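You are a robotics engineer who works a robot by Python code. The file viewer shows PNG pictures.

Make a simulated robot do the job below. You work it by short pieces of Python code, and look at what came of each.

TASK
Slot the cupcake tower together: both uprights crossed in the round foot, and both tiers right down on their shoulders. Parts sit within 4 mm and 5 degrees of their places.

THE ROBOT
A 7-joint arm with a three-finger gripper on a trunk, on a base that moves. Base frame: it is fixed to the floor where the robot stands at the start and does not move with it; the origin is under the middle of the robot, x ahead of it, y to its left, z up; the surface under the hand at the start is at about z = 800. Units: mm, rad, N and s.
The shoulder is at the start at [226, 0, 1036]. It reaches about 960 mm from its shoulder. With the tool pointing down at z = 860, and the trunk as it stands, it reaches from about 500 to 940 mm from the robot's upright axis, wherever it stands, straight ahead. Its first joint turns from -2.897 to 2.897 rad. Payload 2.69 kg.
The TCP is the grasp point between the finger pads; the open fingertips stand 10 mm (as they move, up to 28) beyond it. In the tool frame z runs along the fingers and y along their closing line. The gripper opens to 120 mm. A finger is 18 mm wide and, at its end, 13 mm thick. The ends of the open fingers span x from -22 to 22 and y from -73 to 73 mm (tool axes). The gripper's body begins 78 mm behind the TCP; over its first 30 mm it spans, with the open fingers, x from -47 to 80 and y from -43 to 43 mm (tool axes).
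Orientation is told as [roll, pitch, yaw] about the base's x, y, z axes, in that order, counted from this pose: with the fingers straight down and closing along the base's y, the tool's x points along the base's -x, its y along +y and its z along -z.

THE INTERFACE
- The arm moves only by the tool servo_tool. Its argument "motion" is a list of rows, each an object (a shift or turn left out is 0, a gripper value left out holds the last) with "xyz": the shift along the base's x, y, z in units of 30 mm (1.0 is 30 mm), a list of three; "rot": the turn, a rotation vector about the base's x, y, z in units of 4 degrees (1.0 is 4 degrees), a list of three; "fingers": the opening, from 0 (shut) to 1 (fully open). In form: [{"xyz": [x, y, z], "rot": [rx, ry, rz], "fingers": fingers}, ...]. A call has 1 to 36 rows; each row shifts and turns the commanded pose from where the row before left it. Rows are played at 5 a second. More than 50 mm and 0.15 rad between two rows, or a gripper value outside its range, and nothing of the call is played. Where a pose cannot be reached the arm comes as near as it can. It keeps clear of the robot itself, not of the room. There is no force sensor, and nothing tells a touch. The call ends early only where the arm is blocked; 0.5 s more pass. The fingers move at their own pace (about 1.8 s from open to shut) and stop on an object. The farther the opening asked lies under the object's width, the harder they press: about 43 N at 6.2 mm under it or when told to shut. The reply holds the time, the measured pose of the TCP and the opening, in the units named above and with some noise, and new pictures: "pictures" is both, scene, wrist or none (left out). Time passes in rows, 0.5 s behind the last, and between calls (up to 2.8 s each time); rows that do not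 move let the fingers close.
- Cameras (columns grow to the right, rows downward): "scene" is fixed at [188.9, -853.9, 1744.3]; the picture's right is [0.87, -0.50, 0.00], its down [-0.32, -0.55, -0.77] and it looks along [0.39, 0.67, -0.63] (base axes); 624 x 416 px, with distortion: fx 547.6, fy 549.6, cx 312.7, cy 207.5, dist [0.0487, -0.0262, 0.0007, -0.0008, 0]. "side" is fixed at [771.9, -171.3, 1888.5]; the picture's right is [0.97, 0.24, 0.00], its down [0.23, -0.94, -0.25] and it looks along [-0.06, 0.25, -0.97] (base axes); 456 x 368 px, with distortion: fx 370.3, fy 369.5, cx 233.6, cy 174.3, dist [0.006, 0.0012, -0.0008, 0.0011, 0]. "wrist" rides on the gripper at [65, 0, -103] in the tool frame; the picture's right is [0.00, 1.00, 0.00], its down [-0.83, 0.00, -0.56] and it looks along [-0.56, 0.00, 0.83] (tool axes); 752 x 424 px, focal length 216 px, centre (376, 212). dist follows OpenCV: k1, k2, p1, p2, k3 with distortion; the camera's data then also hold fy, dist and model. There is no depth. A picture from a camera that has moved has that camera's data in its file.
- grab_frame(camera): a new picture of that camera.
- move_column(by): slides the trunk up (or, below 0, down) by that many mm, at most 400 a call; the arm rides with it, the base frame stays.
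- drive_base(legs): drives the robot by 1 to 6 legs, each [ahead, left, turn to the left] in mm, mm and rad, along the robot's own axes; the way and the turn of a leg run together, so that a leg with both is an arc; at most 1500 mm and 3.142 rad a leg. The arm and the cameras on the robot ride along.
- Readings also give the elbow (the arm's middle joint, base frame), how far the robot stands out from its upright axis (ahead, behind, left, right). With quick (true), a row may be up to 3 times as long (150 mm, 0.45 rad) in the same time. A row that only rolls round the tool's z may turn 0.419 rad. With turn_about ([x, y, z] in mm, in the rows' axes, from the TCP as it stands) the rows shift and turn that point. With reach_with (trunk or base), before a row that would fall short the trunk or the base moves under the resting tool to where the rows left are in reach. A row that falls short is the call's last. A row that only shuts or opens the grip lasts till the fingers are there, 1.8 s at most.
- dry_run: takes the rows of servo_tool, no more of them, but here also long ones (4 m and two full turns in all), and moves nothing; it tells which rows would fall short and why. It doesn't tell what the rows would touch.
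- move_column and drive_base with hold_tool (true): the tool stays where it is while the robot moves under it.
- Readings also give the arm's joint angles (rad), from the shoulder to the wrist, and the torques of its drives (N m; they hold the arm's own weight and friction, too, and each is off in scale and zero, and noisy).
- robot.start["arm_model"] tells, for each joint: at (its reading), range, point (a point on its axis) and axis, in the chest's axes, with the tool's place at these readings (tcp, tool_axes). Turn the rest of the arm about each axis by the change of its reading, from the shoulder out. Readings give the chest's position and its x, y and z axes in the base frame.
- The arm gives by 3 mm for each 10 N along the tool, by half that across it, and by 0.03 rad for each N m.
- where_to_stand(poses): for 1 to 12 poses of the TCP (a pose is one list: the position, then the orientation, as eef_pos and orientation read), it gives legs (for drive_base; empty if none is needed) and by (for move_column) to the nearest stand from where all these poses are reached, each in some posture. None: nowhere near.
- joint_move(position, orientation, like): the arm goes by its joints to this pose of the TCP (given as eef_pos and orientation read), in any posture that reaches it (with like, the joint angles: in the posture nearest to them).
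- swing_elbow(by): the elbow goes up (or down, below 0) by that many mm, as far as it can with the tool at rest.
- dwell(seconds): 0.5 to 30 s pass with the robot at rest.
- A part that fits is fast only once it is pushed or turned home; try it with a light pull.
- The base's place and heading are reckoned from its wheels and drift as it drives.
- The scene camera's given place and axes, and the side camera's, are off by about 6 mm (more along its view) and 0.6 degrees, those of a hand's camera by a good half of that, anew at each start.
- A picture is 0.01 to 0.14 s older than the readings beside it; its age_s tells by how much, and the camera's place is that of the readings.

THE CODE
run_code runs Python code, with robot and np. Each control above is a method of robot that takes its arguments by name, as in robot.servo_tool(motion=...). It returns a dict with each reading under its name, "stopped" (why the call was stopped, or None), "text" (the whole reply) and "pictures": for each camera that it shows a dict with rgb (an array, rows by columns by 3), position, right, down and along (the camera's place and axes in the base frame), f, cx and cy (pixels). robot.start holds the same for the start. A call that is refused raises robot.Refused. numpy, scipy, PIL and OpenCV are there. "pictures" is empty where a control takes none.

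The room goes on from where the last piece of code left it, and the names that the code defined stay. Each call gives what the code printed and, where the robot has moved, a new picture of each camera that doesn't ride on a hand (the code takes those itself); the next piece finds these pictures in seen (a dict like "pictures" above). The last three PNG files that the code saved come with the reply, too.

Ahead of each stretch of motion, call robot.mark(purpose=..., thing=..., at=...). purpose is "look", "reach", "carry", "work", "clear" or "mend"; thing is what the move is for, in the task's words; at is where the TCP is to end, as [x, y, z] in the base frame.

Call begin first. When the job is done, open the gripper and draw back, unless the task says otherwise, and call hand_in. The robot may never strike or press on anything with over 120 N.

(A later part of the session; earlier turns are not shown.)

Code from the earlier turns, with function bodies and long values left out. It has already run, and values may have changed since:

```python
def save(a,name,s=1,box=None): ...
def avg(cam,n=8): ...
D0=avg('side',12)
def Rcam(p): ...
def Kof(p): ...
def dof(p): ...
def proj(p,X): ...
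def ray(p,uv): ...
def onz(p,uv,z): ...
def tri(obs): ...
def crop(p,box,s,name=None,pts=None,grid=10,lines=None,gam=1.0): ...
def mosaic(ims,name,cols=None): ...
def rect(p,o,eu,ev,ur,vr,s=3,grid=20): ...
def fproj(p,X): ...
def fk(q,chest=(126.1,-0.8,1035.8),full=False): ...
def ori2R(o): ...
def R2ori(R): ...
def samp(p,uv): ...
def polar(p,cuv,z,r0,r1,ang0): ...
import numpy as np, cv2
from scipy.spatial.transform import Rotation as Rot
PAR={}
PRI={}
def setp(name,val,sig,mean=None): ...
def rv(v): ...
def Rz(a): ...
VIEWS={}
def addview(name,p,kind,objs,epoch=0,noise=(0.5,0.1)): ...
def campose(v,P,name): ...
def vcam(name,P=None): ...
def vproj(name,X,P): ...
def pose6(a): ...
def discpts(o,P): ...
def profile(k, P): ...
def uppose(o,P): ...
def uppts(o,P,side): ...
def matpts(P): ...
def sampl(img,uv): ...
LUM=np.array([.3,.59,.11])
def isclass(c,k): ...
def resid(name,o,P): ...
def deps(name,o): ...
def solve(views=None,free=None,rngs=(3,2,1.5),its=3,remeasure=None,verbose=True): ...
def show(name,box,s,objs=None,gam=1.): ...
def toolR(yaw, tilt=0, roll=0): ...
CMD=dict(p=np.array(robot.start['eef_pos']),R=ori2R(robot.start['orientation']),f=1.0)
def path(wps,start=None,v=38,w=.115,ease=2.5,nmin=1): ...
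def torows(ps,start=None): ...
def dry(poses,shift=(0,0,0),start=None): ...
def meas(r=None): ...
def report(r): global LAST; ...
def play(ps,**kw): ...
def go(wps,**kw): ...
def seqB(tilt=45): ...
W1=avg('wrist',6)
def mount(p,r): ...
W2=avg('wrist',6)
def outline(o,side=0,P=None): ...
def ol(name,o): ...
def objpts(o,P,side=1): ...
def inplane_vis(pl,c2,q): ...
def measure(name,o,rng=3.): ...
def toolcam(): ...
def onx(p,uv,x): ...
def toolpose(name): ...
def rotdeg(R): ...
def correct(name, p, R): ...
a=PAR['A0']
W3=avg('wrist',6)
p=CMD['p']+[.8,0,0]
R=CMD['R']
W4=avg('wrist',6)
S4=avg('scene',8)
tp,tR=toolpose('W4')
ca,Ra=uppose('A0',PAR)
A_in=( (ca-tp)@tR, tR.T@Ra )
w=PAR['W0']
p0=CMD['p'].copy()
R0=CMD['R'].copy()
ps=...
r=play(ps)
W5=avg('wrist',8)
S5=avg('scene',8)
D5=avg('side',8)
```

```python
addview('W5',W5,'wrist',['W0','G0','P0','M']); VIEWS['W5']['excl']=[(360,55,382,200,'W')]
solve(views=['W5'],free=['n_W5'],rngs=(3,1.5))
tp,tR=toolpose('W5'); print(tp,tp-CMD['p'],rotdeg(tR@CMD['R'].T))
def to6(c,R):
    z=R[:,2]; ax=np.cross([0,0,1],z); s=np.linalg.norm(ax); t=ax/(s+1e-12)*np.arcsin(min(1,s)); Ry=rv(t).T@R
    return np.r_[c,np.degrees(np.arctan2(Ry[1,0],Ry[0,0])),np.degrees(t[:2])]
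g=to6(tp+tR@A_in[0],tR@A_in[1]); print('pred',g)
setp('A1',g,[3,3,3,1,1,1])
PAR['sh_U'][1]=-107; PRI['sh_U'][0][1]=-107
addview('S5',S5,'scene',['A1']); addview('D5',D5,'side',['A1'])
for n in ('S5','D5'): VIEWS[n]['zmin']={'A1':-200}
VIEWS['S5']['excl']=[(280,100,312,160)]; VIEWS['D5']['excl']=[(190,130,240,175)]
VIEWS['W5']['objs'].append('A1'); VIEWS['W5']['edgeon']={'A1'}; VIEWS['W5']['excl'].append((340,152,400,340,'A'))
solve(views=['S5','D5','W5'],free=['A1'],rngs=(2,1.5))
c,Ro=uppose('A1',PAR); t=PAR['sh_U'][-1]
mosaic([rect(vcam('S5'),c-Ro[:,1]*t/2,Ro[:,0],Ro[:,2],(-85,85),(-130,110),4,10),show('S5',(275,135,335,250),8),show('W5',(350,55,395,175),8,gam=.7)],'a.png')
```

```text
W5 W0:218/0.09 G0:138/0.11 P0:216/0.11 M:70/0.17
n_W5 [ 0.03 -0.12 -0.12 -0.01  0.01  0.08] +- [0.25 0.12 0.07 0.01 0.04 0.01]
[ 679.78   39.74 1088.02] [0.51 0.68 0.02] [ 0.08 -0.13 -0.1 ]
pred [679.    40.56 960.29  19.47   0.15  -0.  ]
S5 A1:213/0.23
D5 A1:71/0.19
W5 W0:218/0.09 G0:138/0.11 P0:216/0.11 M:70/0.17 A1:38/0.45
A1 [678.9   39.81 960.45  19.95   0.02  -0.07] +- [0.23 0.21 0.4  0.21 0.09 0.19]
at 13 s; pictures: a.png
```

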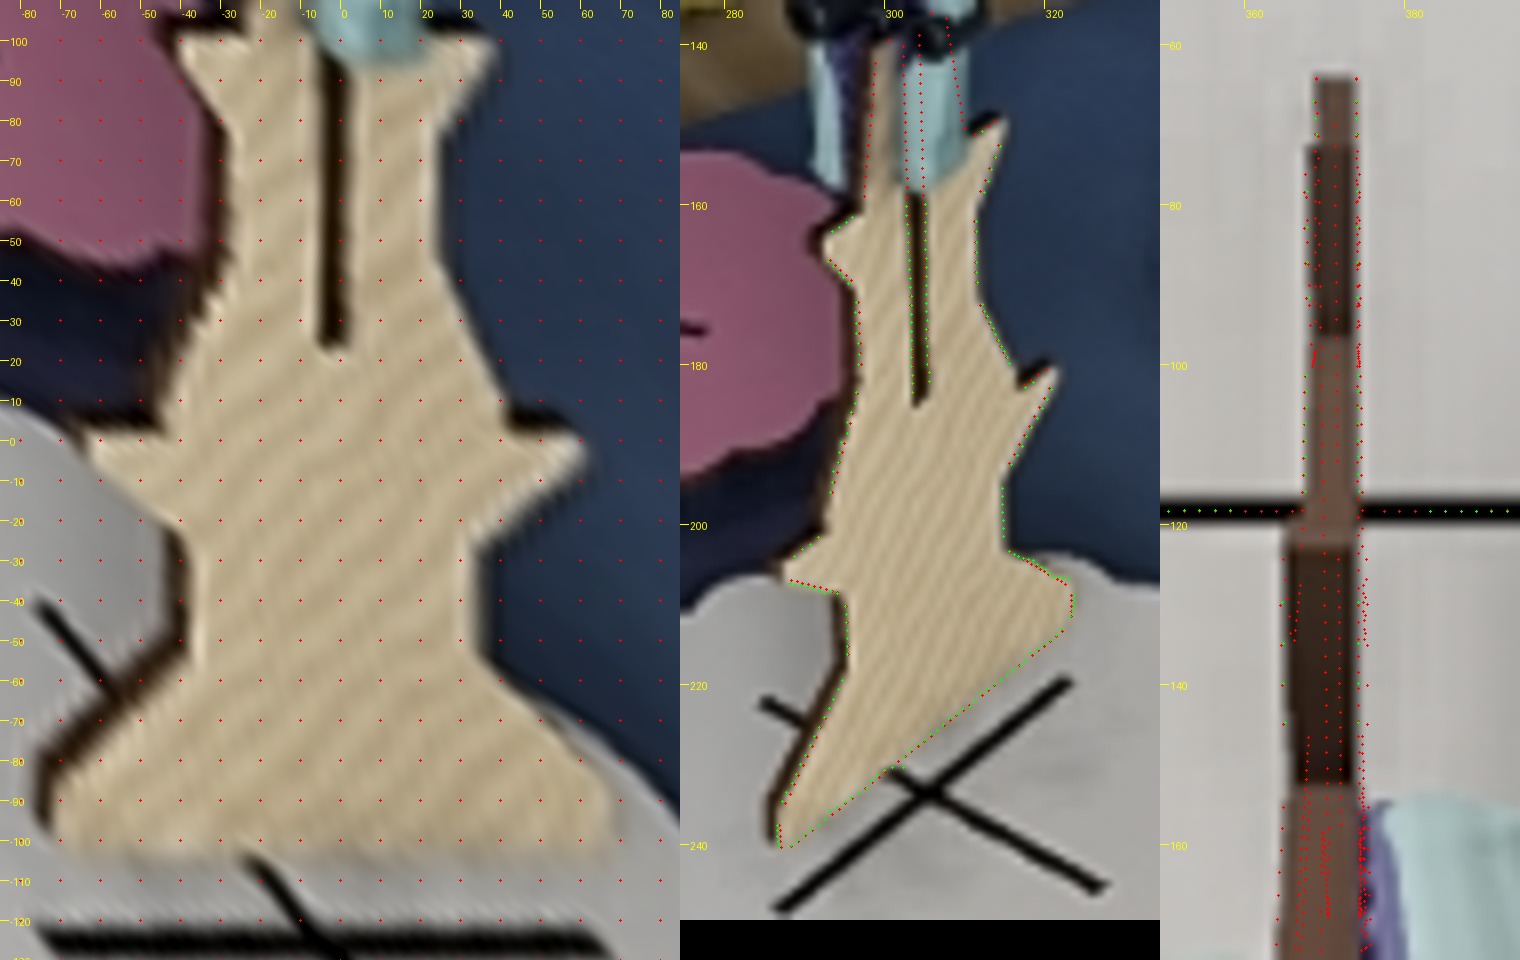

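```python
_vcam0=vcam
def vcam(name,P=None):
    q=_vcam0(name,P); o=(P or PAR)['pp_'+VIEWS[name]['kind']]; q['cx']=q['cx']+o[0]; q['cy']=q['cy']+o[1]; return q
def width(p,row,c0,c1,n=2):
    a=p['rgb'][row-n:row+n+1,c0:c1].astype(float).mean(0)@LUM; bg=np.r_[a[:2],a[-2:]].mean(); fg=np.sort(a)[1:4].mean()
    d=np.clip((bg-a)/(bg-fg),0,1); return d.sum(),(d*np.arange(c0,c1)).sum()/d.sum(),a.round()
for row in (68,77,92,104,112,127,146): print(row,width(W5,row,360,380))
PAR['sh_U'][-1]=5.2; PRI['sh_U'][0][-1]=5.1; PRI['sh_U'][1][-1]=.1
PAR['sh_U'][2]=-89; PRI['sh_U'][0][2]=-89
solve(rngs=(1.5,1.2))
def rel(o,w='W0',zs=(-106,0,148)):
    c,Ro=uppose(o,PAR); cw,Rw=pose6(PAR[w])
    for z in zs: print(o,'z',z,[((c+Ro@[u,0,z]-cw)@Rw).round(2).tolist() for u in ((-68,0,68) if z<-50 else (0,))])
rel('A1')
# foot slot size from the hand camera
q=vcam('W5'); a=W5['rgb'].astype(float)@LUM
for col in (335,350,395,410):
    pr=a[110:127,col-2:col+3].mean(1); bg=np.r_[pr[:2],pr[-2:]].mean(); d=np.clip((bg-pr)/(bg-pr.min()),0,1); m=(d*np.arange(110,127)).sum()/d.sum(); w=d.sum()
    X=onz(q,[(col,m-w/2),(col,m+w/2)],PAR['W0'][2]); print('slot w',np.linalg.norm(X[1]-X[0]))
pr=a[118,320:425]; d=np.clip((pr[:3].mean()-pr)/(pr[:3].mean()-pr[10:30].mean()),0,1); e0=320-.5+ (1-d[:15]).sum(); e1=424.5-(1-d[-15:]).sum()
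X=onz(q,[(e0,118.3),(e1,118.3)],PAR['W0'][2]); print('slot len',np.linalg.norm(X[1]-X[0]),X.mean(0))
```

```text
68 (np.float64(5.426650679876996), np.float64(371.3463992188738), array([165., 164., 164., 169., 171., 168., 163., 161., 163.,  87.,  44.,  46.,  45.,  47., 102., 167., 162., 160., 166., 171.]))
77 (np.float64(6.164850200921035), np.float64(370.9893547299774), array([165., 164., 160., 162., 164., 163., 167., 177.,  87.,  25.,  27.,  29.,  27.,  22.,  81., 175., 168., 163., 162., 163.]))
92 (np.float64(5.889005130556908), np.float64(371.1362006994011), array([161., 161., 160., 164., 167., 167., 171., 177., 109.,  35.,  20.,  24.,  21.,  17.,  79., 170., 162., 159., 161., 163.]))
104 (np.float64(6.329942857142858), np.float64(371.07508032000663), array([163., 163., 163., 166., 167., 167., 172., 178.,  95.,  49.,  53.,  55.,  54.,  48.,  80., 174., 165., 161., 163., 163.]))
112 (np.float64(6.465378431569766), np.float64(371.03876019930397), array([162., 162., 163., 166., 167., 167., 173., 181.,  82.,  46.,  53.,  53.,  54.,  47.,  75., 175., 166., 161., 162., 163.]))
127 (np.float64(9.370367937002184), np.float64(369.6641523112183), array([164., 164., 164., 170., 181.,  76.,  13.,  21.,  21.,  22.,  22.,  21.,  22.,  15.,  59., 150., 160., 157., 158., 159.]))
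146 (np.float64(8.979683898621495), np.float64(369.8364718289879), array([162., 162., 162., 167., 172., 110.,  34.,  11.,  15.,  16.,  15.,  15.,  14.,   8.,  58., 148., 159., 157., 157., 159.]))
S0 W0:296/0.09 P0:214/0.11 G0:192/0.11 M:107/0.12 A0:209/0.20 B0:192/0.19
D0 W0:296/0.09 P0:216/0.10 G0:192/0.09 M:109/0.14 A0:156/0.21 B0:109/0.26
W0 W0:208/0.12 P0:216/0.10 G0:153/0.16 M:102/0.08 A0:85/0.25 B0:131/0.29
W1 W0:294/0.11 P0:216/0.10 G0:105/0.14 M:59/0.11 A0:183/0.20 B0:184/0.18
W2 W0:211/0.10 G0:124/0.10 M:45/0.21 A0:70/0.46 B0:88/0.15
W3 W0:236/0.11 G0:109/0.11 M:37/0.18 A0:56/0.41 B0:52/0.35
W4 W0:258/0.11 G0:109/0.12 M:33/0.20
W5 W0:218/0.09 G0:138/0.11 P0:216/0.11 M:70/0.16 A1:38/0.19
S5 A1:214/0.17
D5 A1:51/0.19
A0 [ 928.65 -139.92  917.37   89.73   -0.01    0.03] +- [0.4  0.68 1.4  0.15 0.12 0.06]
A1 [679.58  39.87 960.12  19.79   0.04  -0.01] +- [0.63 0.56 1.41 0.24 0.1  0.2 ]
B0 [929.44 199.27 917.33  89.84  -0.04   0.2 ] +- [0.43 0.41 1.41 0.22 0.09 0.09]
G0 [ 698.91 -248.83  841.89   34.86   -0.03   -0.01] +- [0.6  0.87 1.41 0.08 0.03 0.03]
M [ 535.06 1030.   -378.64  440.3   810.29   -0.17] +- [0.8  0.   1.11 0.7  1.45 0.08]
P0 [700.48 310.01 842.21  34.84   0.02  -0.  ] +- [0.69 0.49 1.42 0.09 0.04 0.04]
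W0 [680.01  39.4  829.06  19.85   0.    -0.01] +- [0.58 0.53 1.42 0.07 0.02 0.02]
cam_scene [ 4.07  1.87  1.85  0.28 -0.3   0.78  0.01] +- [1.64 1.62 2.76 0.06 0.07 0.06 0.1 ]
cam_side [ 2.83  4.45  1.2   0.02 -0.09 -0.08 -0.  ] +- [1.99 1.51 2.09 0.08 0.11 0.07 0.1 ]
cam_wrist [ 2.84  0.46 -0.19  0.46  0.22  0.37  0.08] +- [0.29 0.93 1.15 0.06 0.06 0.07 0.09]
ep9 [ 1.76 -1.48  0.33  0.01  0.01 -0.15] +- [0.94 0.84 0.58 0.04 0.05 0.1 ]
n_W0 [ 0.05 -0.04  0.08 -0.01  0.03 -0.01] +- [0.49 0.49 0.46 0.06 0.06 0.09]
n_W1 [-0.02  0.05 -0.01 -0.03 -0.03 -0.03] +- [0.44 0.41 0.32 0.05 0.05 0.05]
n_W2 [ 0.32  0.13 -0.25 -0.03  0.02 -0.08] +- [0.3  0.34 0.34 0.05 0.05 0.05]
n_W3 [-0.46 -0.36  0.   -0.04  0.08  0.04] +- [0.29 0.32 0.31 0.05 0.05 0.05]
n_W4 [ 0.07  0.27  0.22  0.02 -0.    0.  ] +- [0.32 0.34 0.33 0.05 0.05 0.05]
n_W5 [-0.05  0.02  0.01 -0.02  0.01  0.05] +- [0.36 0.34 0.27 0.05 0.06 0.05]
sh_G [84.79  5.91 22.  ] +- [0.15 0.08 0.  ]
sh_P [104.7    5.91  43.  ] +- [0.19 0.11 0.  ]
sh_U [  68.98 -105.64  -88.77   35.78  -55.81  -28.01   62.11   -5.13   41.83    7.57   25.35   44.12   75.32   39.04   94.4    99.31   22.17  148.05
   13.97    3.42   22.02    5.86] +- 
sh_W [124.83   5.83  70.  ] +- [0.21 0.08 0.  ]
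A1 z -106 [[-68.2, 0.73, 25.04], [-0.2, 0.65, 25.06], [67.8, 0.58, 25.08]]
A1 z 0 [[-0.23, 0.6, 131.06]]
A1 z 148 [[-0.28, 0.52, 279.06]]
slot w 5.107209775871341
slot w 5.217537710000072
slot w 5.300806228818973
slot w 5.819154080105427
slot len 139.50303093336083 [679.86  39.39 829.06]
at 13 s; pictures: none, as the robot has not moved
```

```python
def delta_cmd(o,target_c,target_R,pivot_local=(0,0,-106)):
    # move the commanded pose by the rigid motion that takes part o to its target
    c,Ro=pose6(PAR[o]); dR=target_R@Ro.T
    return target_c+dR@(CMD['p']-c), dR@CMD['R']
cw,Rw=pose6(PAR['W0'])
p,R=delta_cmd('A1',cw+[0,0,106+3.5],Rw); print(p-CMD['p'],rotdeg(R@CMD['R'].T))
R=CMD['R']; c,Ro=pose6(PAR['A1']); p=CMD['p']+(cw+[0,0,3.5]-(c+Ro@[0,0,-106]))
print(p-CMD['p'])
tp5,tR5=toolpose('W5'); A_in=((c-tp5)@tR5,tR5.T@Ro)
r=go([(p,R)],v=10,ease=2)
def lookA(i,o,objs=('W0','G0','P0','M'),inh=None):
    W=avg('wrist',8); S=avg('scene',8); D=avg('side',8); n='W%d'%i
    addview(n,W,'wrist',objs); VIEWS[n]['excl']=[(360,55,382,200,'W')]
    solve(views=[n],free=['n_'+n],rngs=(3,1.5),verbose=0)
    tp,tR=toolpose(n); print('tool',tp,tp-CMD['p'],rotdeg(tR@CMD['R'].T))
    g=to6(tp+tR@inh[0],tR@inh[1]); setp(o,g,[3,3,3,1,1,1]); print('from the hand:'); rel(o)
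    addview('S%d'%i,S,'scene',[o]); addview('D%d'%i,D,'side',[o])
    for m in ('S%d'%i,'D%d'%i): VIEWS[m]['zmin']={o:max(-200,PAR['W0'][2]+8-g[2])}
    VIEWS[n]['objs'].append(o); VIEWS[n]['edgeon']={o}; VIEWS[n]['excl']+=[(340,152,400,340,'A'),(340,0,400,72,'A')]
    solve(views=[n,'S%d'%i,'D%d'%i],free=[o],rngs=(2,1.5)); rel(o)
    return W,S,D
W6,S6,D6=lookA(6,'A2',inh=A_in)
for row in (66,68,77,92,127): print(row,width(W6,row,360,380,1)[:2])
mosaic([crop(S6,(275,195,335,260),12),crop(W6,(355,52,390,110),14,gam=.6)],'a.png')
```

```text
[  0.45  -0.4  -21.56] [-0.03  0.01  0.06]
[  0.41  -0.54 -21.56]
t 14.7 pos [ 678.6   39.2 1065.9] err [-1.09  0.68 -0.54] rot err deg [ 0.25 -0.03 -0.12] grip 6.0 stopped None
  q [-1.372, 1.892, 0.869, 2.215, -2.276, -1.88, -1.421] tq [1.83, 11.45, -9.14, -7.71, -0.22, 0.02, 0.16] elbow [494.8, 323.4, 1172.0] chest [304.1, -1.4, 1036.8] base [180.5, -1.5, -0.005]
tool [ 680.42   39.06 1066.28] [ 0.73  0.54 -0.16] [ 0.1  -0.01 -0.15]
from the hand:
A2 z -106 [[-68.23, 0.13, 3.31], [-0.23, 0.04, 3.2], [67.77, -0.05, 3.1]]
A2 z 0 [[-0.07, -0.17, 109.2]]
A2 z 148 [[0.15, -0.46, 257.2]]
W6 W0:209/0.10 G0:135/0.12 P0:216/0.11 M:66/0.15 A2:34/0.12
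S6 A2:199/0.35
D6 A2:67/0.18
A2 [679.96  39.18 938.44  19.63   0.21  -0.16] +- [0.22 0.21 0.42 0.22 0.09 0.17]
A2 z -106 [[-67.7, 0.33, 3.13], [0.29, 0.07, 3.39], [68.29, -0.19, 3.65]]
A2 z 0 [[-0.11, -0.18, 109.39]]
A2 z 148 [[-0.67, -0.53, 257.38]]
66 (np.float64(5.865554655870447), np.float64(371.4580698954715))
68 (np.float64(6.3100378556253), np.float64(371.5785996863793))
77 (np.float64(7.419633270626658), np.float64(372.11254028883815))
92 (np.float64(8.088039555781217), np.float64(372.839146950421))
127 (np.float64(11.40039623137127), np.float64(371.0216072507754))
at 15 s; pictures: scene, side, a.png
```

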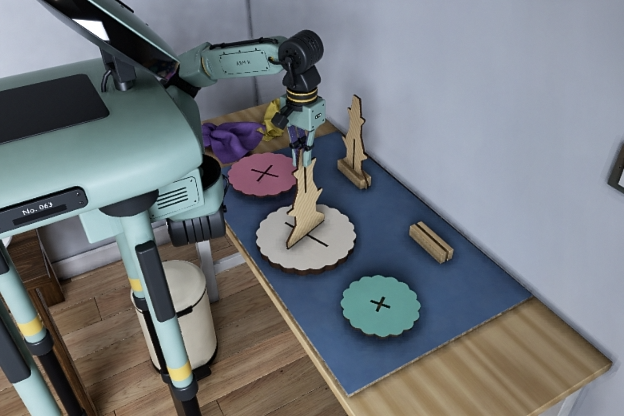

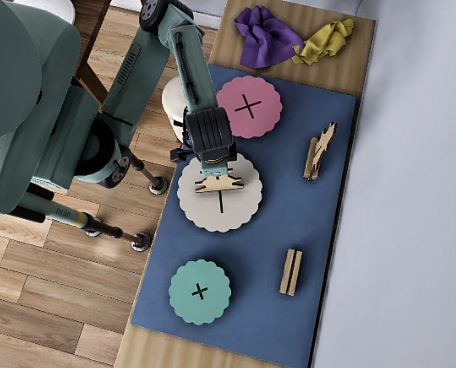

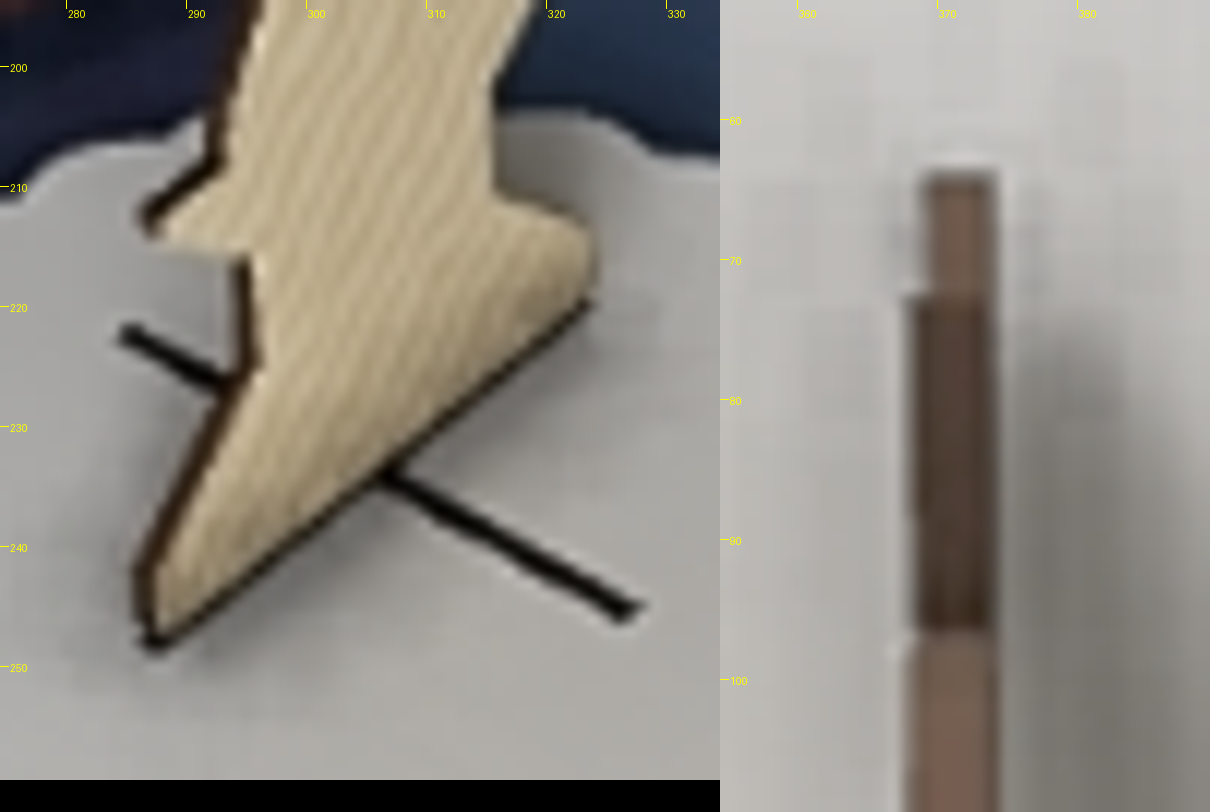

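```python
robot.mark(purpose='work',thing='upright with the slot at the top, into the round foot',at=[680,39,1043])
r=go([(CMD['p']+[0,0,-9.5],)],v=3,ease=1)
W7,S7,D7=lookA(7,'A3',inh=A_in)
mosaic([crop(S7,(275,195,335,260),12),crop(W7,(355,52,390,110),14,gam=.6)],'a.png')
```

```text
t 16.1 pos [ 678.5   38.8 1056.4] err [-1.19  0.28 -0.54] rot err deg [ 0.15 -0.07 -0.12] grip 6.0 stopped None
  q [-1.374, 1.878, 0.883, 2.234, -2.26, -1.868, -1.426] tq [2.97, 12.11, -8.45, -7.08, -0.07, -0.01, 0.1] elbow [495.5, 322.4, 1165.6] chest [304.2, -1.4, 1036.8] base [180.5, -1.5, -0.005]
tool [ 679.89   39.19 1057.05] [0.21 0.67 0.11] [ 0.05 -0.04 -0.13]
from the hand:
A3 z -106 [[-68.62, 0.18, -5.94], [-0.62, 0.12, -6.03], [67.38, 0.05, -6.12]]
A3 z 0 [[-0.49, 0.01, 99.97]]
A3 z 148 [[-0.3, -0.13, 247.97]]
W7 W0:211/0.11 G0:134/0.10 P0:216/0.10 M:65/0.17 A3:34/0.11
S7 A3:186/0.33
D7 A3:62/0.21
A3 [679.62  39.22 929.32  19.55   0.13  -0.19] +- [0.25 0.22 0.44 0.23 0.09 0.2 ]
A3 z -106 [[-68.02, 0.43, -5.98], [-0.02, 0.08, -5.73], [67.98, -0.28, -5.48]]
A3 z 0 [[-0.41, -0.03, 100.27]]
A3 z 148 [[-0.96, -0.17, 248.27]]
at 16 s; pictures: scene, side, a.png
```

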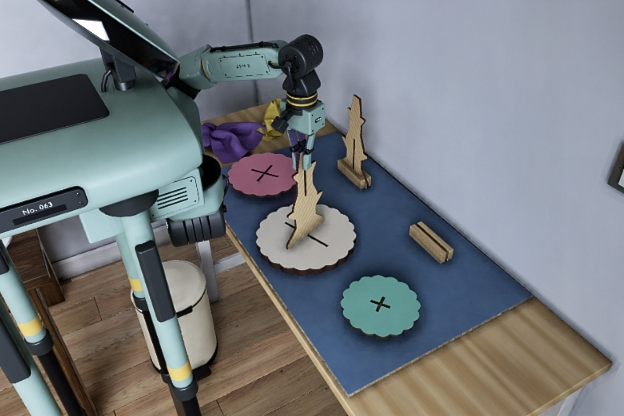

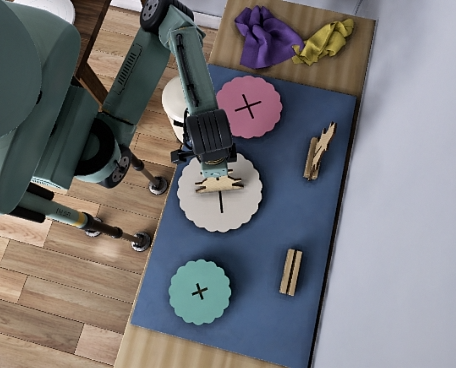

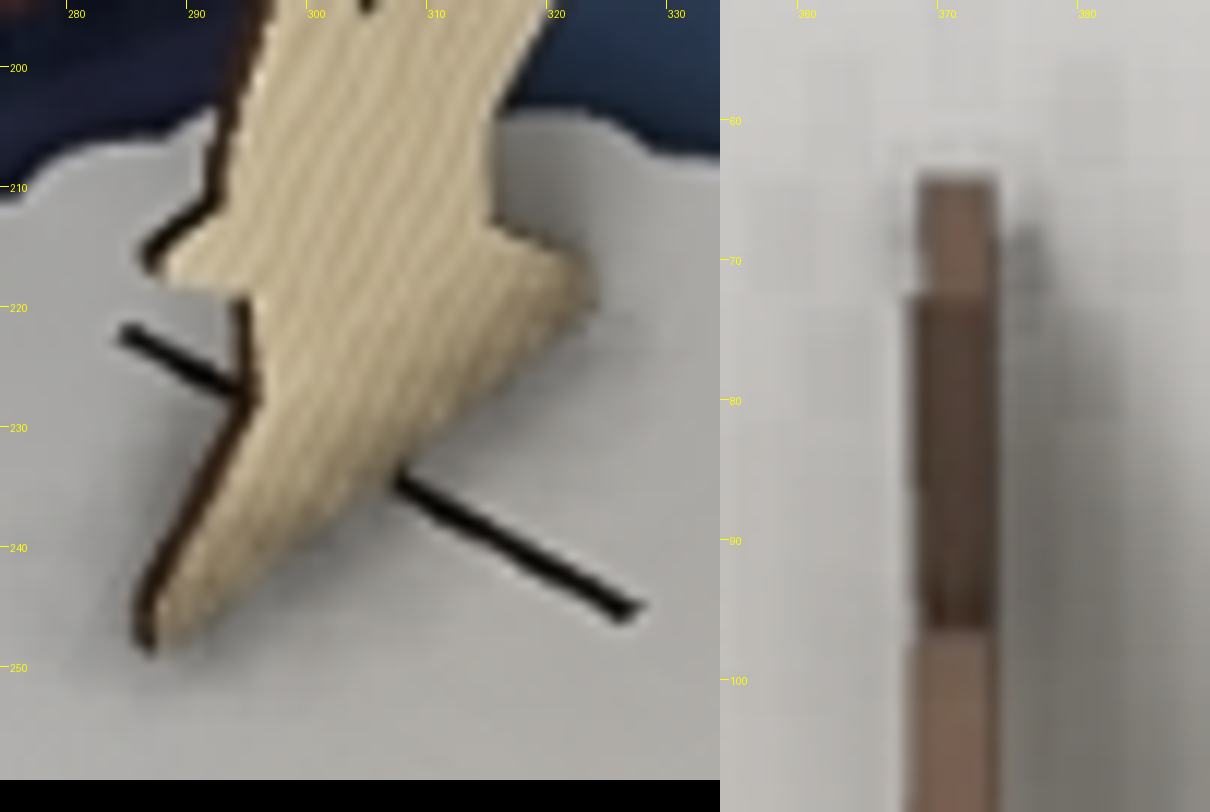

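```python
r=go([(CMD['p']+[0.2,0,-15.5],)],v=4,ease=1)
W8,S8,D8=lookA(8,'A4',inh=A_in)
mosaic([crop(S8,(275,195,335,260),12),crop(W8,(355,52,390,110),14,gam=.6)],'a.png')
```

```text
t 17.3 pos [ 680.9   39.3 1049.4] err [1.01 0.78 7.96] rot err deg [ 0.06 -0.16 -0.06] grip 6.0 stopped None
  q [-1.374, 1.864, 0.897, 2.248, -2.246, -1.859, -1.426] tq [1.7, 8.69, -1.39, -0.77, -0.16, 0.19, 0.06] elbow [497.5, 325.4, 1162.9] chest [301.5, 0.2, 1036.3] base [180.6, -1.5, -0.005]
tool [ 680.5    39.43 1051.15] [0.61 0.91 9.71] [-0.03 -0.07 -0.14]
from the hand:
A4 z -106 [[-68.0, -0.16, -11.84], [0.0, -0.23, -11.93], [68.0, -0.31, -12.02]]
A4 z 0 [[0.15, -0.17, 94.07]]
A4 z 148 [[0.35, -0.09, 242.07]]
W8 W0:206/0.15 G0:133/0.11 P0:216/0.11 M:64/0.18 A4:34/0.16
S8 A4:181/0.34
D8 A4:64/0.20
A4 [680.    39.3  923.53  19.51   0.11  -0.17] +- [0.25 0.22 0.44 0.23 0.09 0.21]
A4 z -106 [[-67.68, 0.42, -11.75], [0.32, 0.01, -11.53], [68.32, -0.4, -11.3]]
A4 z 0 [[-0.03, -0.08, 94.47]]
A4 z 148 [[-0.51, -0.21, 242.47]]
at 17 s; pictures: scene, side, a.png
```

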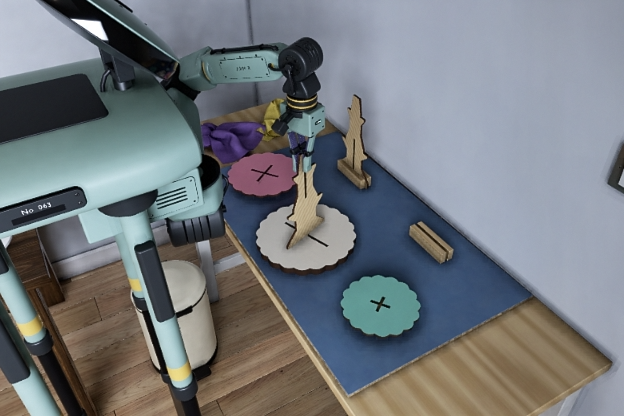

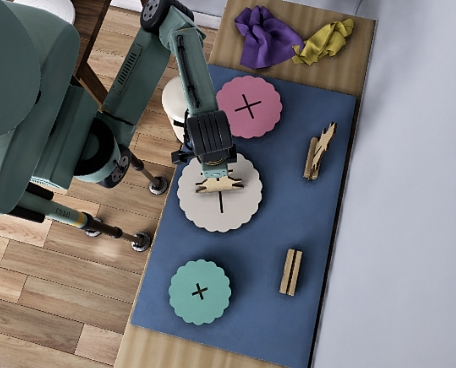

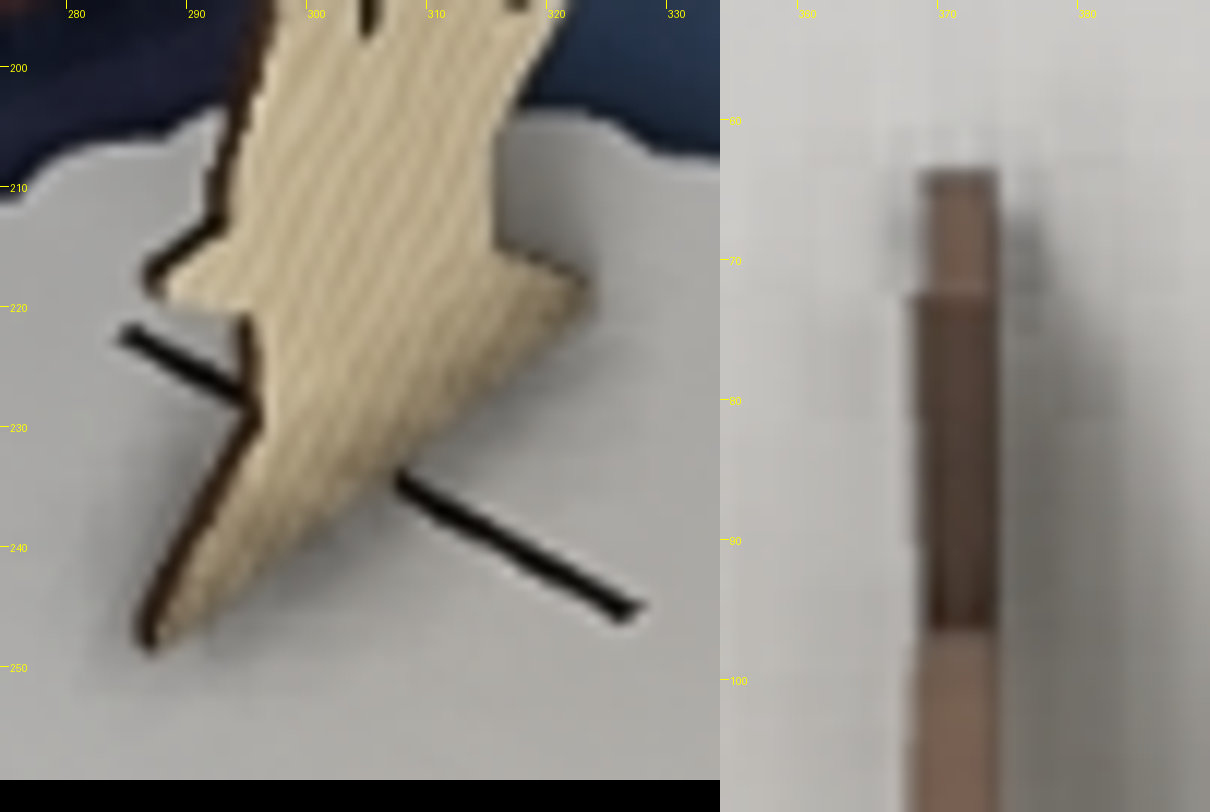

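```python
robot.mark(purpose='work',thing='upright with the slot at the top: light pull to check the fit',at=[680,39,1053])
r=go([(CMD['p']+[0,0,12.5],)],v=5,ease=1)
W9,S9,D9=lookA(9,'A5',inh=A_in)
setp('W1',PAR['W0'],[3,3,3,1,1,1]); addview('S9w',S9,'scene',['W1']); addview('D9w',D9,'side',['W1']); addview('W9w',W9,'wrist',['W1']); PAR['n_W9w']=PAR['n_W9'].copy()
VIEWS['S9w']['excl']=[(280,190,328,252)]; VIEWS['D9w']['excl']=[(160,140,246,194)]; VIEWS['W9w']['excl']=[(360,55,382,200)]
solve(views=['S9w','D9w'],free=['W1'],rngs=(2,1.5)); print(PAR['W0'])
```

```text
t 18.4 pos [ 679.5   38.2 1052.8] err [-0.39 -0.32 -1.14] rot err deg [ 0.17 -0.12 -0.06] grip 6.0 stopped None
  q [-1.372, 1.871, 0.887, 2.239, -2.255, -1.866, -1.428] tq [2.21, 11.88, -8.63, -7.22, -0.19, 0.01, 0.09] elbow [497.2, 323.1, 1163.6] chest [303.0, -0.6, 1035.3] base [180.5, -1.5, -0.005]
tool [ 680.59   39.23 1054.02] [0.7  0.71 0.08] [ 0.   -0.04 -0.09]
from the hand:
A5 z -106 [[-68.03, -0.26, -8.95], [-0.03, -0.28, -9.06], [67.97, -0.31, -9.17]]
A5 z 0 [[0.14, -0.3, 96.94]]
A5 z 148 [[0.38, -0.32, 244.94]]
W9 W0:207/0.12 G0:133/0.12 P0:216/0.11 M:64/0.18 A5:34/0.21
S9 A5:185/0.35
D9 A5:61/0.17
A5 [680.08  39.39 926.35  19.61   0.23  -0.09] +- [0.25 0.23 0.44 0.24 0.09 0.2 ]
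A5 z -106 [[-67.63, 0.6, -8.89], [0.37, 0.32, -8.7], [68.37, 0.03, -8.51]]
A5 z 0 [[0.07, -0.03, 97.3]]
A5 z 148 [[-0.34, -0.51, 245.29]]
S9w W1:182/0.10
D9w W1:152/0.10
W1 [680.03  39.46 828.96  19.89  -0.03   0.01] +- [0.12 0.17 0.25 0.14 0.12 0.13]
[680.01  39.4  829.06  19.85   0.    -0.01]
at 18 s; pictures: scene, side
```

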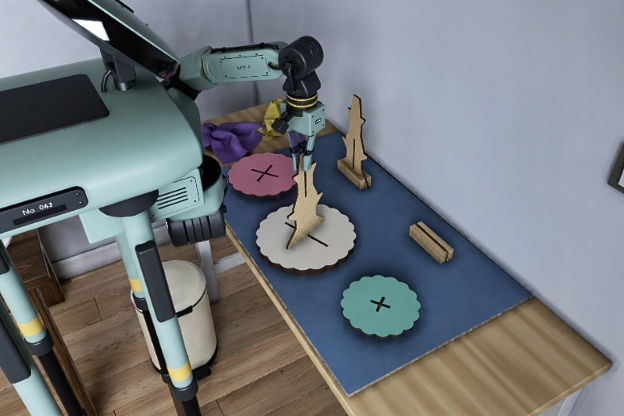

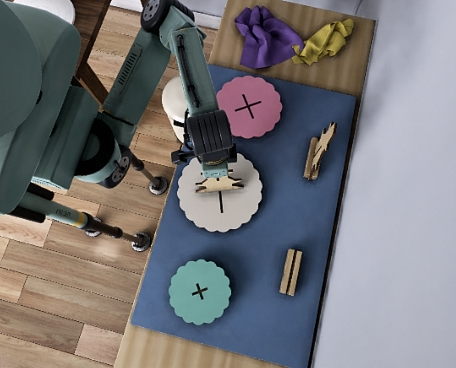

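```python
Wh=avg('wrist',30); Dh=avg('side',30)
print('wrist cols'); 
for r_ in range(112,127): print(r_,Wh['rgb'][r_,330:355].mean(0).round(1),Wh['rgb'][r_,392:412].mean(0).round(1))
cw,Rw=pose6(PAR['W0'])
for v_ in np.arange(-6,6.1,1.5):
    X=cw+np.c_[np.zeros(20)+v_,np.linspace(-62,-20,20),np.zeros(20)]@Rw.T
    print(v_,samp(Dh,vproj('D0',X,PAR)).mean(0).round(1),samp(D0,vproj('D0',X,PAR)).mean(0).round(1))
mosaic([crop(Wh,(315,100,430,135),12,gam=.4),crop(W1,(150,50,240,160),8,gam=.35),crop(W2,(460,170,535,240),8,gam=.35)],'a.png',1)
mosaic([crop(S9,(400,215,465,270),12,gam=.8),crop(W9,(195,180,290,245),9,gam=.8)],'b.png')
```

```text
wrist cols
112 [175.8 171.7 165.8] [141.  138.2 133.3]
113 [175.9 171.8 165.7] [139.9 137.1 132.2]
114 [175.8 171.8 165.8] [138.4 135.7 130.8]
115 [176.1 172.1 166. ] [136.9 134.4 129.2]
116 [176.5 172.4 166.2] [135.6 132.8 128. ]
117 [176.4 172.3 166. ] [134.4 131.6 126.6]
118 [176.3 172.2 165.8] [135.3 132.4 127.4]
119 [181.  176.8 170.4] [139.4 136.8 131.8]
120 [170.4 167.  161.4] [129.2 127.2 123. ]
121 [70.2 68.  64.7] [50.8 49.6 47. ]
122 [0. 0. 0.] [0. 0. 0.]
123 [0. 0. 0.] [0. 0. 0.]
124 [0.2 0.  0. ] [3.8 2.4 1.4]
125 [87.7 85.1 82.1] [63.6 61.6 58.4]
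126 [202.7 199.4 194.9] [139.  136.5 132.1]
-6.0 [183.6 177.6 173.1] [196.  191.5 189.5]
-4.5 [141.6 136.3 132.4] [152.4 148.4 146.5]
-3.0 [76.8 72.4 69.1] [83.6 80.3 78.7]
-1.5 [28.1 25.  22.9] [30.9 28.5 27.3]
0.0 [10.8  8.5  7. ] [11.4  9.6  8.7]
1.5 [30.4 27.2 24.8] [32.5 30.3 28.9]
3.0 [79.3 74.8 71.2] [85.4 82.4 80.5]
4.5 [144.8 139.5 135.2] [155.7 152.  149.8]
6.0 [181.9 175.8 170.8] [194.7 190.5 188. ]
at 18 s; pictures: a.png, b.png
```

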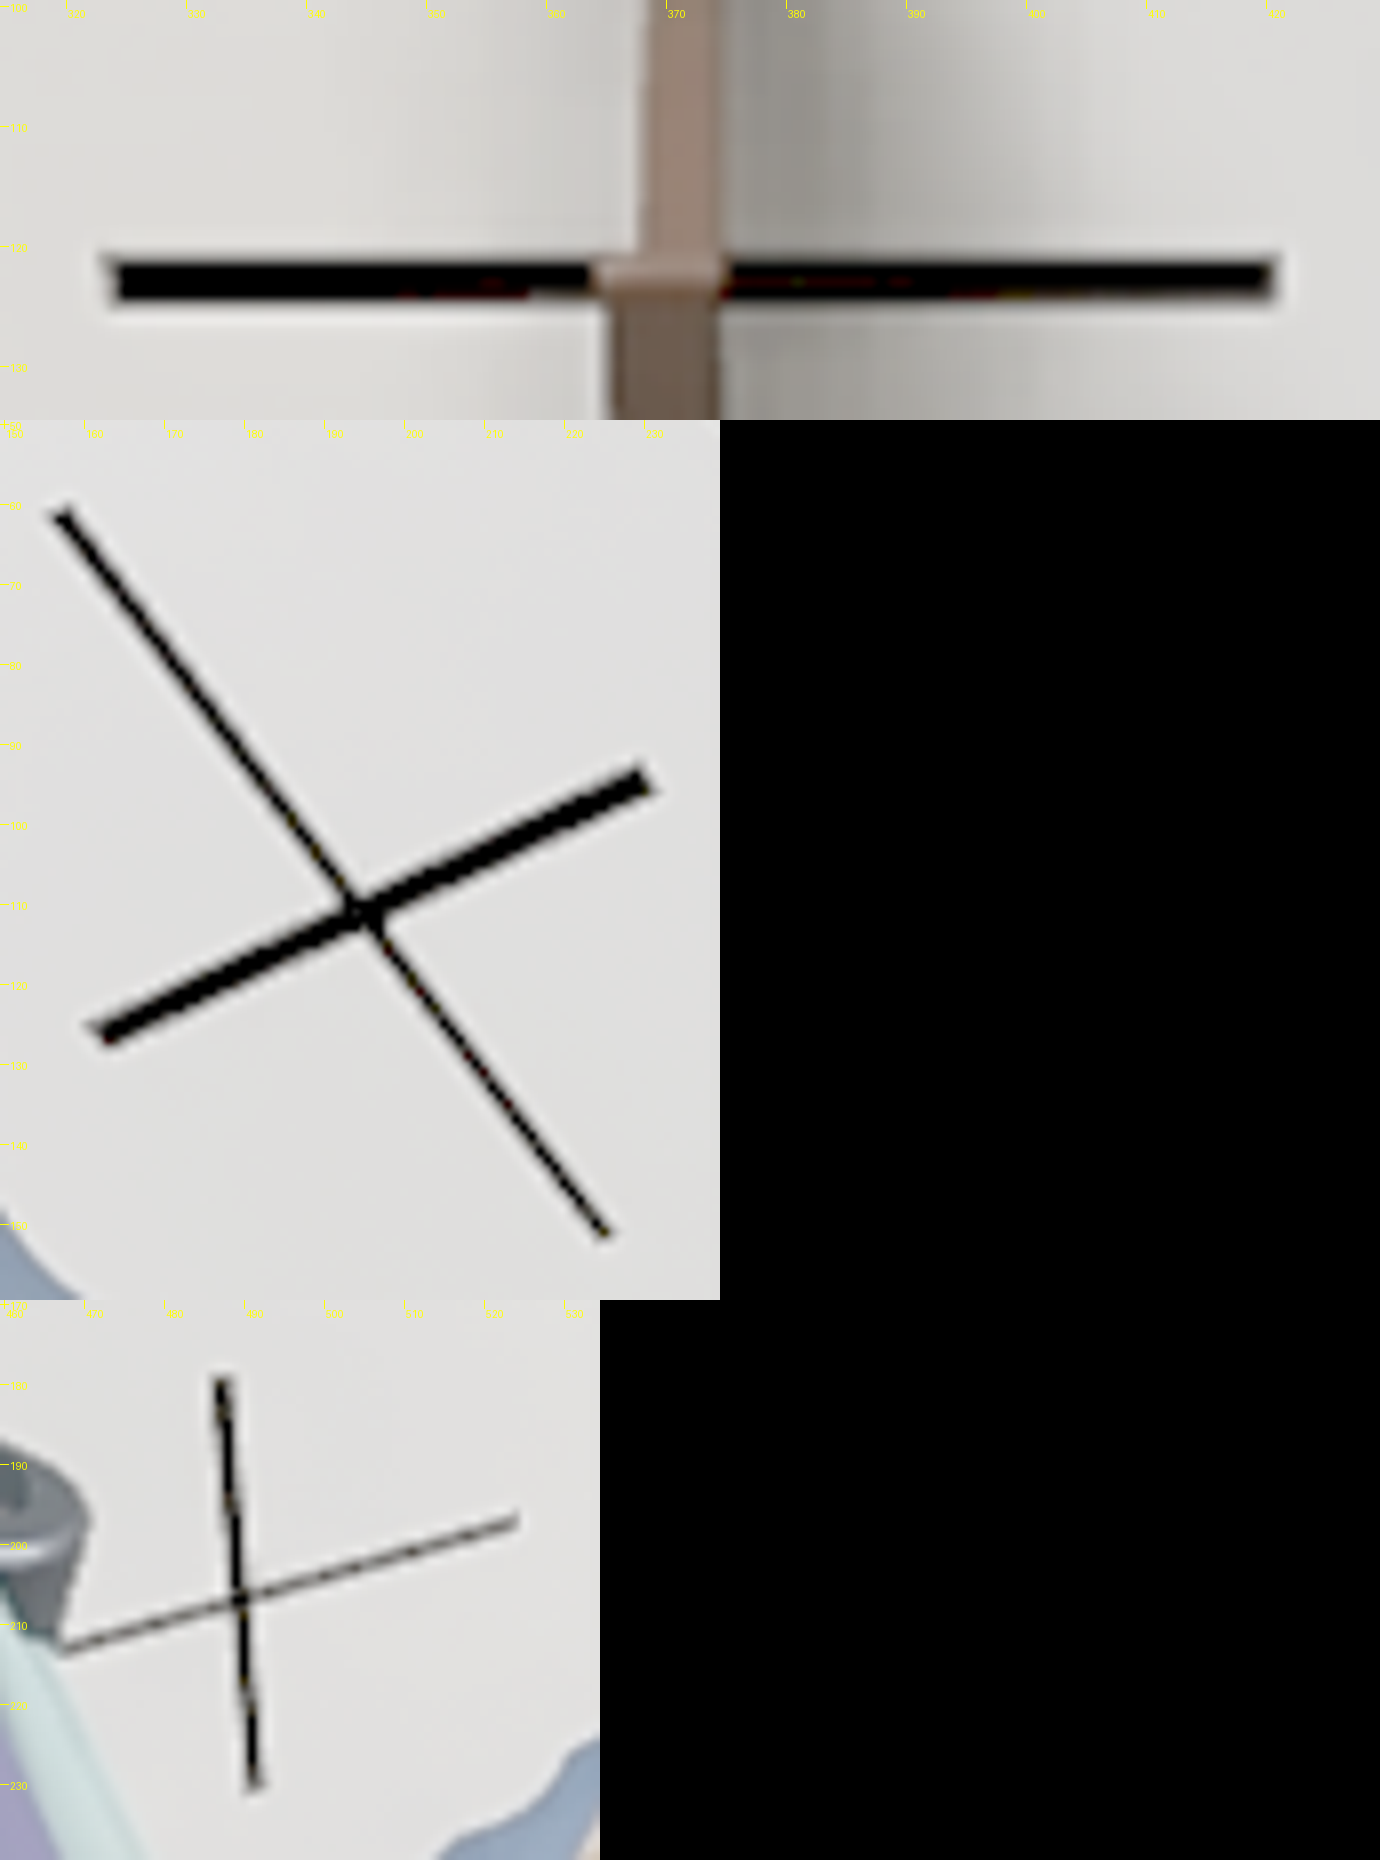

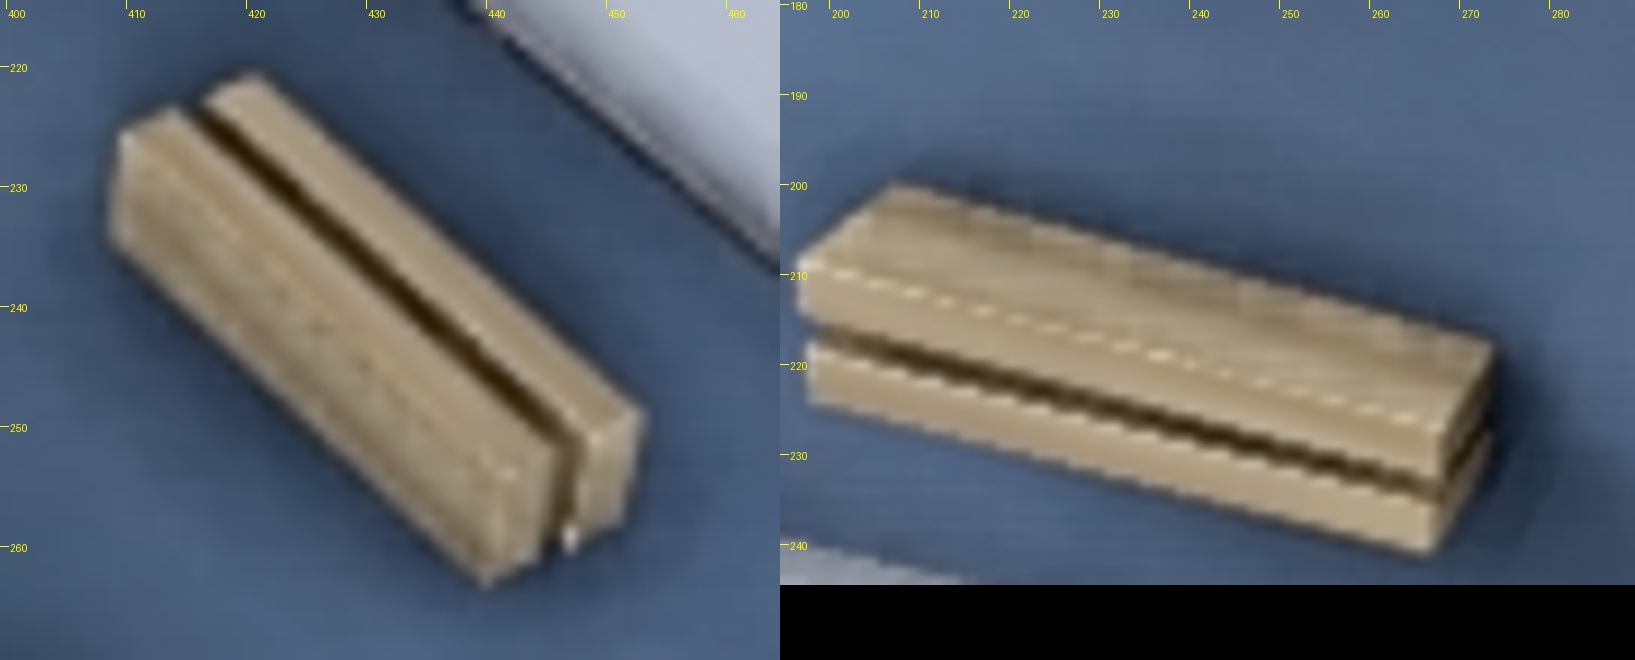

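```python
robot.mark(purpose='work',thing='upright with the slot at the top, pressed home in the round foot',at=[680,39,1051])
r=go([(CMD['p']+[0,0,-18],)],v=5,ease=1)
W10,S10,D10=lookA(10,'A6',inh=A_in)
```

```text
t 19.7 pos [ 678.9   37.6 1050.2] err [-0.99 -0.92 14.26] rot err deg [ 0.05 -0.47 -0.18] grip 6.0 stopped None
  q [-1.372, 1.861, 0.894, 2.251, -2.241, -1.859, -1.431] tq [2.53, 8.94, 1.12, 0.55, -0.25, 0.06, 0.09] elbow [499.7, 325.8, 1162.0] chest [300.2, -0.4, 1036.0] base [180.5, -1.5, -0.005]
tool [ 679.88   38.57 1050.96] [-0.01  0.05 15.02] [-0.04 -0.53 -0.13]
from the hand:
A6 z -106 [[-67.1, -1.42, -12.54], [0.9, -1.49, -12.12], [68.89, -1.56, -11.7]]
A6 z 0 [[0.24, -1.13, 93.88]]
A6 z 148 [[-0.67, -0.63, 241.88]]
W10 W0:203/0.14 G0:132/0.11 P0:216/0.11 M:64/0.15 A6:36/0.20
S10 A6:182/0.37
D10 A6:60/0.19
A6 [679.61  39.08 923.39  19.65   0.34  -0.02] +- [0.25 0.22 0.44 0.23 0.09 0.21]
A6 z -106 [[-68.23, 0.66, -11.82], [-0.23, 0.42, -11.67], [67.77, 0.17, -11.51]]
A6 z 0 [[-0.47, -0.16, 94.33]]
A6 z 148 [[-0.81, -0.96, 242.33]]
at 20 s; pictures: scene, side
```

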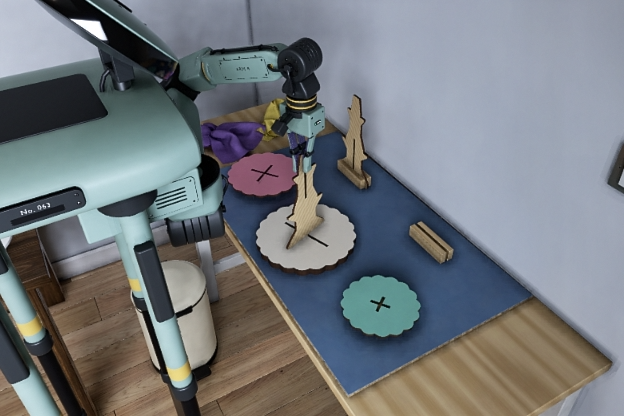

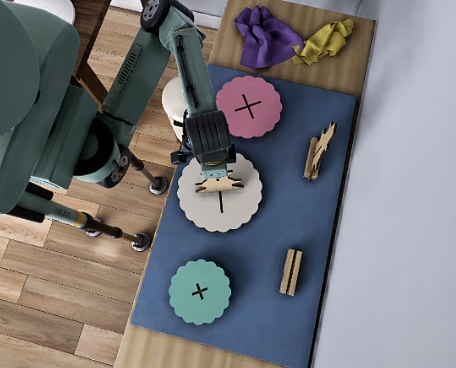

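```python
robot.mark(purpose='clear',thing='upright with the slot at the top',at=[680,39,1112])
p=CMD['p'].copy(); R=CMD['R'].copy(); pn=p+[-.3,0,14.3]
ps=[(p+[0,0,7],R,0.),(pn,R,0.),(pn,R,0.),(pn,R,.08),(pn,R,.18),(pn,R,.28)]
r=play(ps)
W11=avg('wrist',8); S11=avg('scene',8); D11=avg('side',8)
addview('W11',W11,'wrist',['W0','G0','P0','M']); VIEWS['W11']['excl']=[(360,55,382,200,'W')]
solve(views=['W11'],free=['n_W11'],rngs=(3,1.5)); print(toolpose('W11')[0])
mosaic([crop(W11,(320,40,430,300),4,gam=.6),crop(S11,(270,110,340,260),7)],'a.png')
```

```text
t 21.4 pos [ 679.1   38.2 1049.9] err [-0.49 -0.32 -0.34] rot err deg [ 0.11 -0.14 -0.06] grip 33.4 stopped None
  q [-1.372, 1.861, 0.89, 2.251, -2.248, -1.864, -1.433] tq [2.05, 11.48, -8.07, -7.21, -0.13, 0.2, 0.05] elbow [498.6, 325.4, 1162.0] chest [303.9, -0.1, 1034.8] base [180.5, -1.5, -0.005]
W11 W0:203/0.12 G0:133/0.12 P0:210/0.11 M:61/0.18
n_W11 [ 0.31  0.59  0.17 -0.02  0.02 -0.  ] +- [0.21 0.09 0.06 0.01 0.04 0.01]
[ 679.59   39.02 1050.71]
at 21 s; pictures: scene, side, a.png
```

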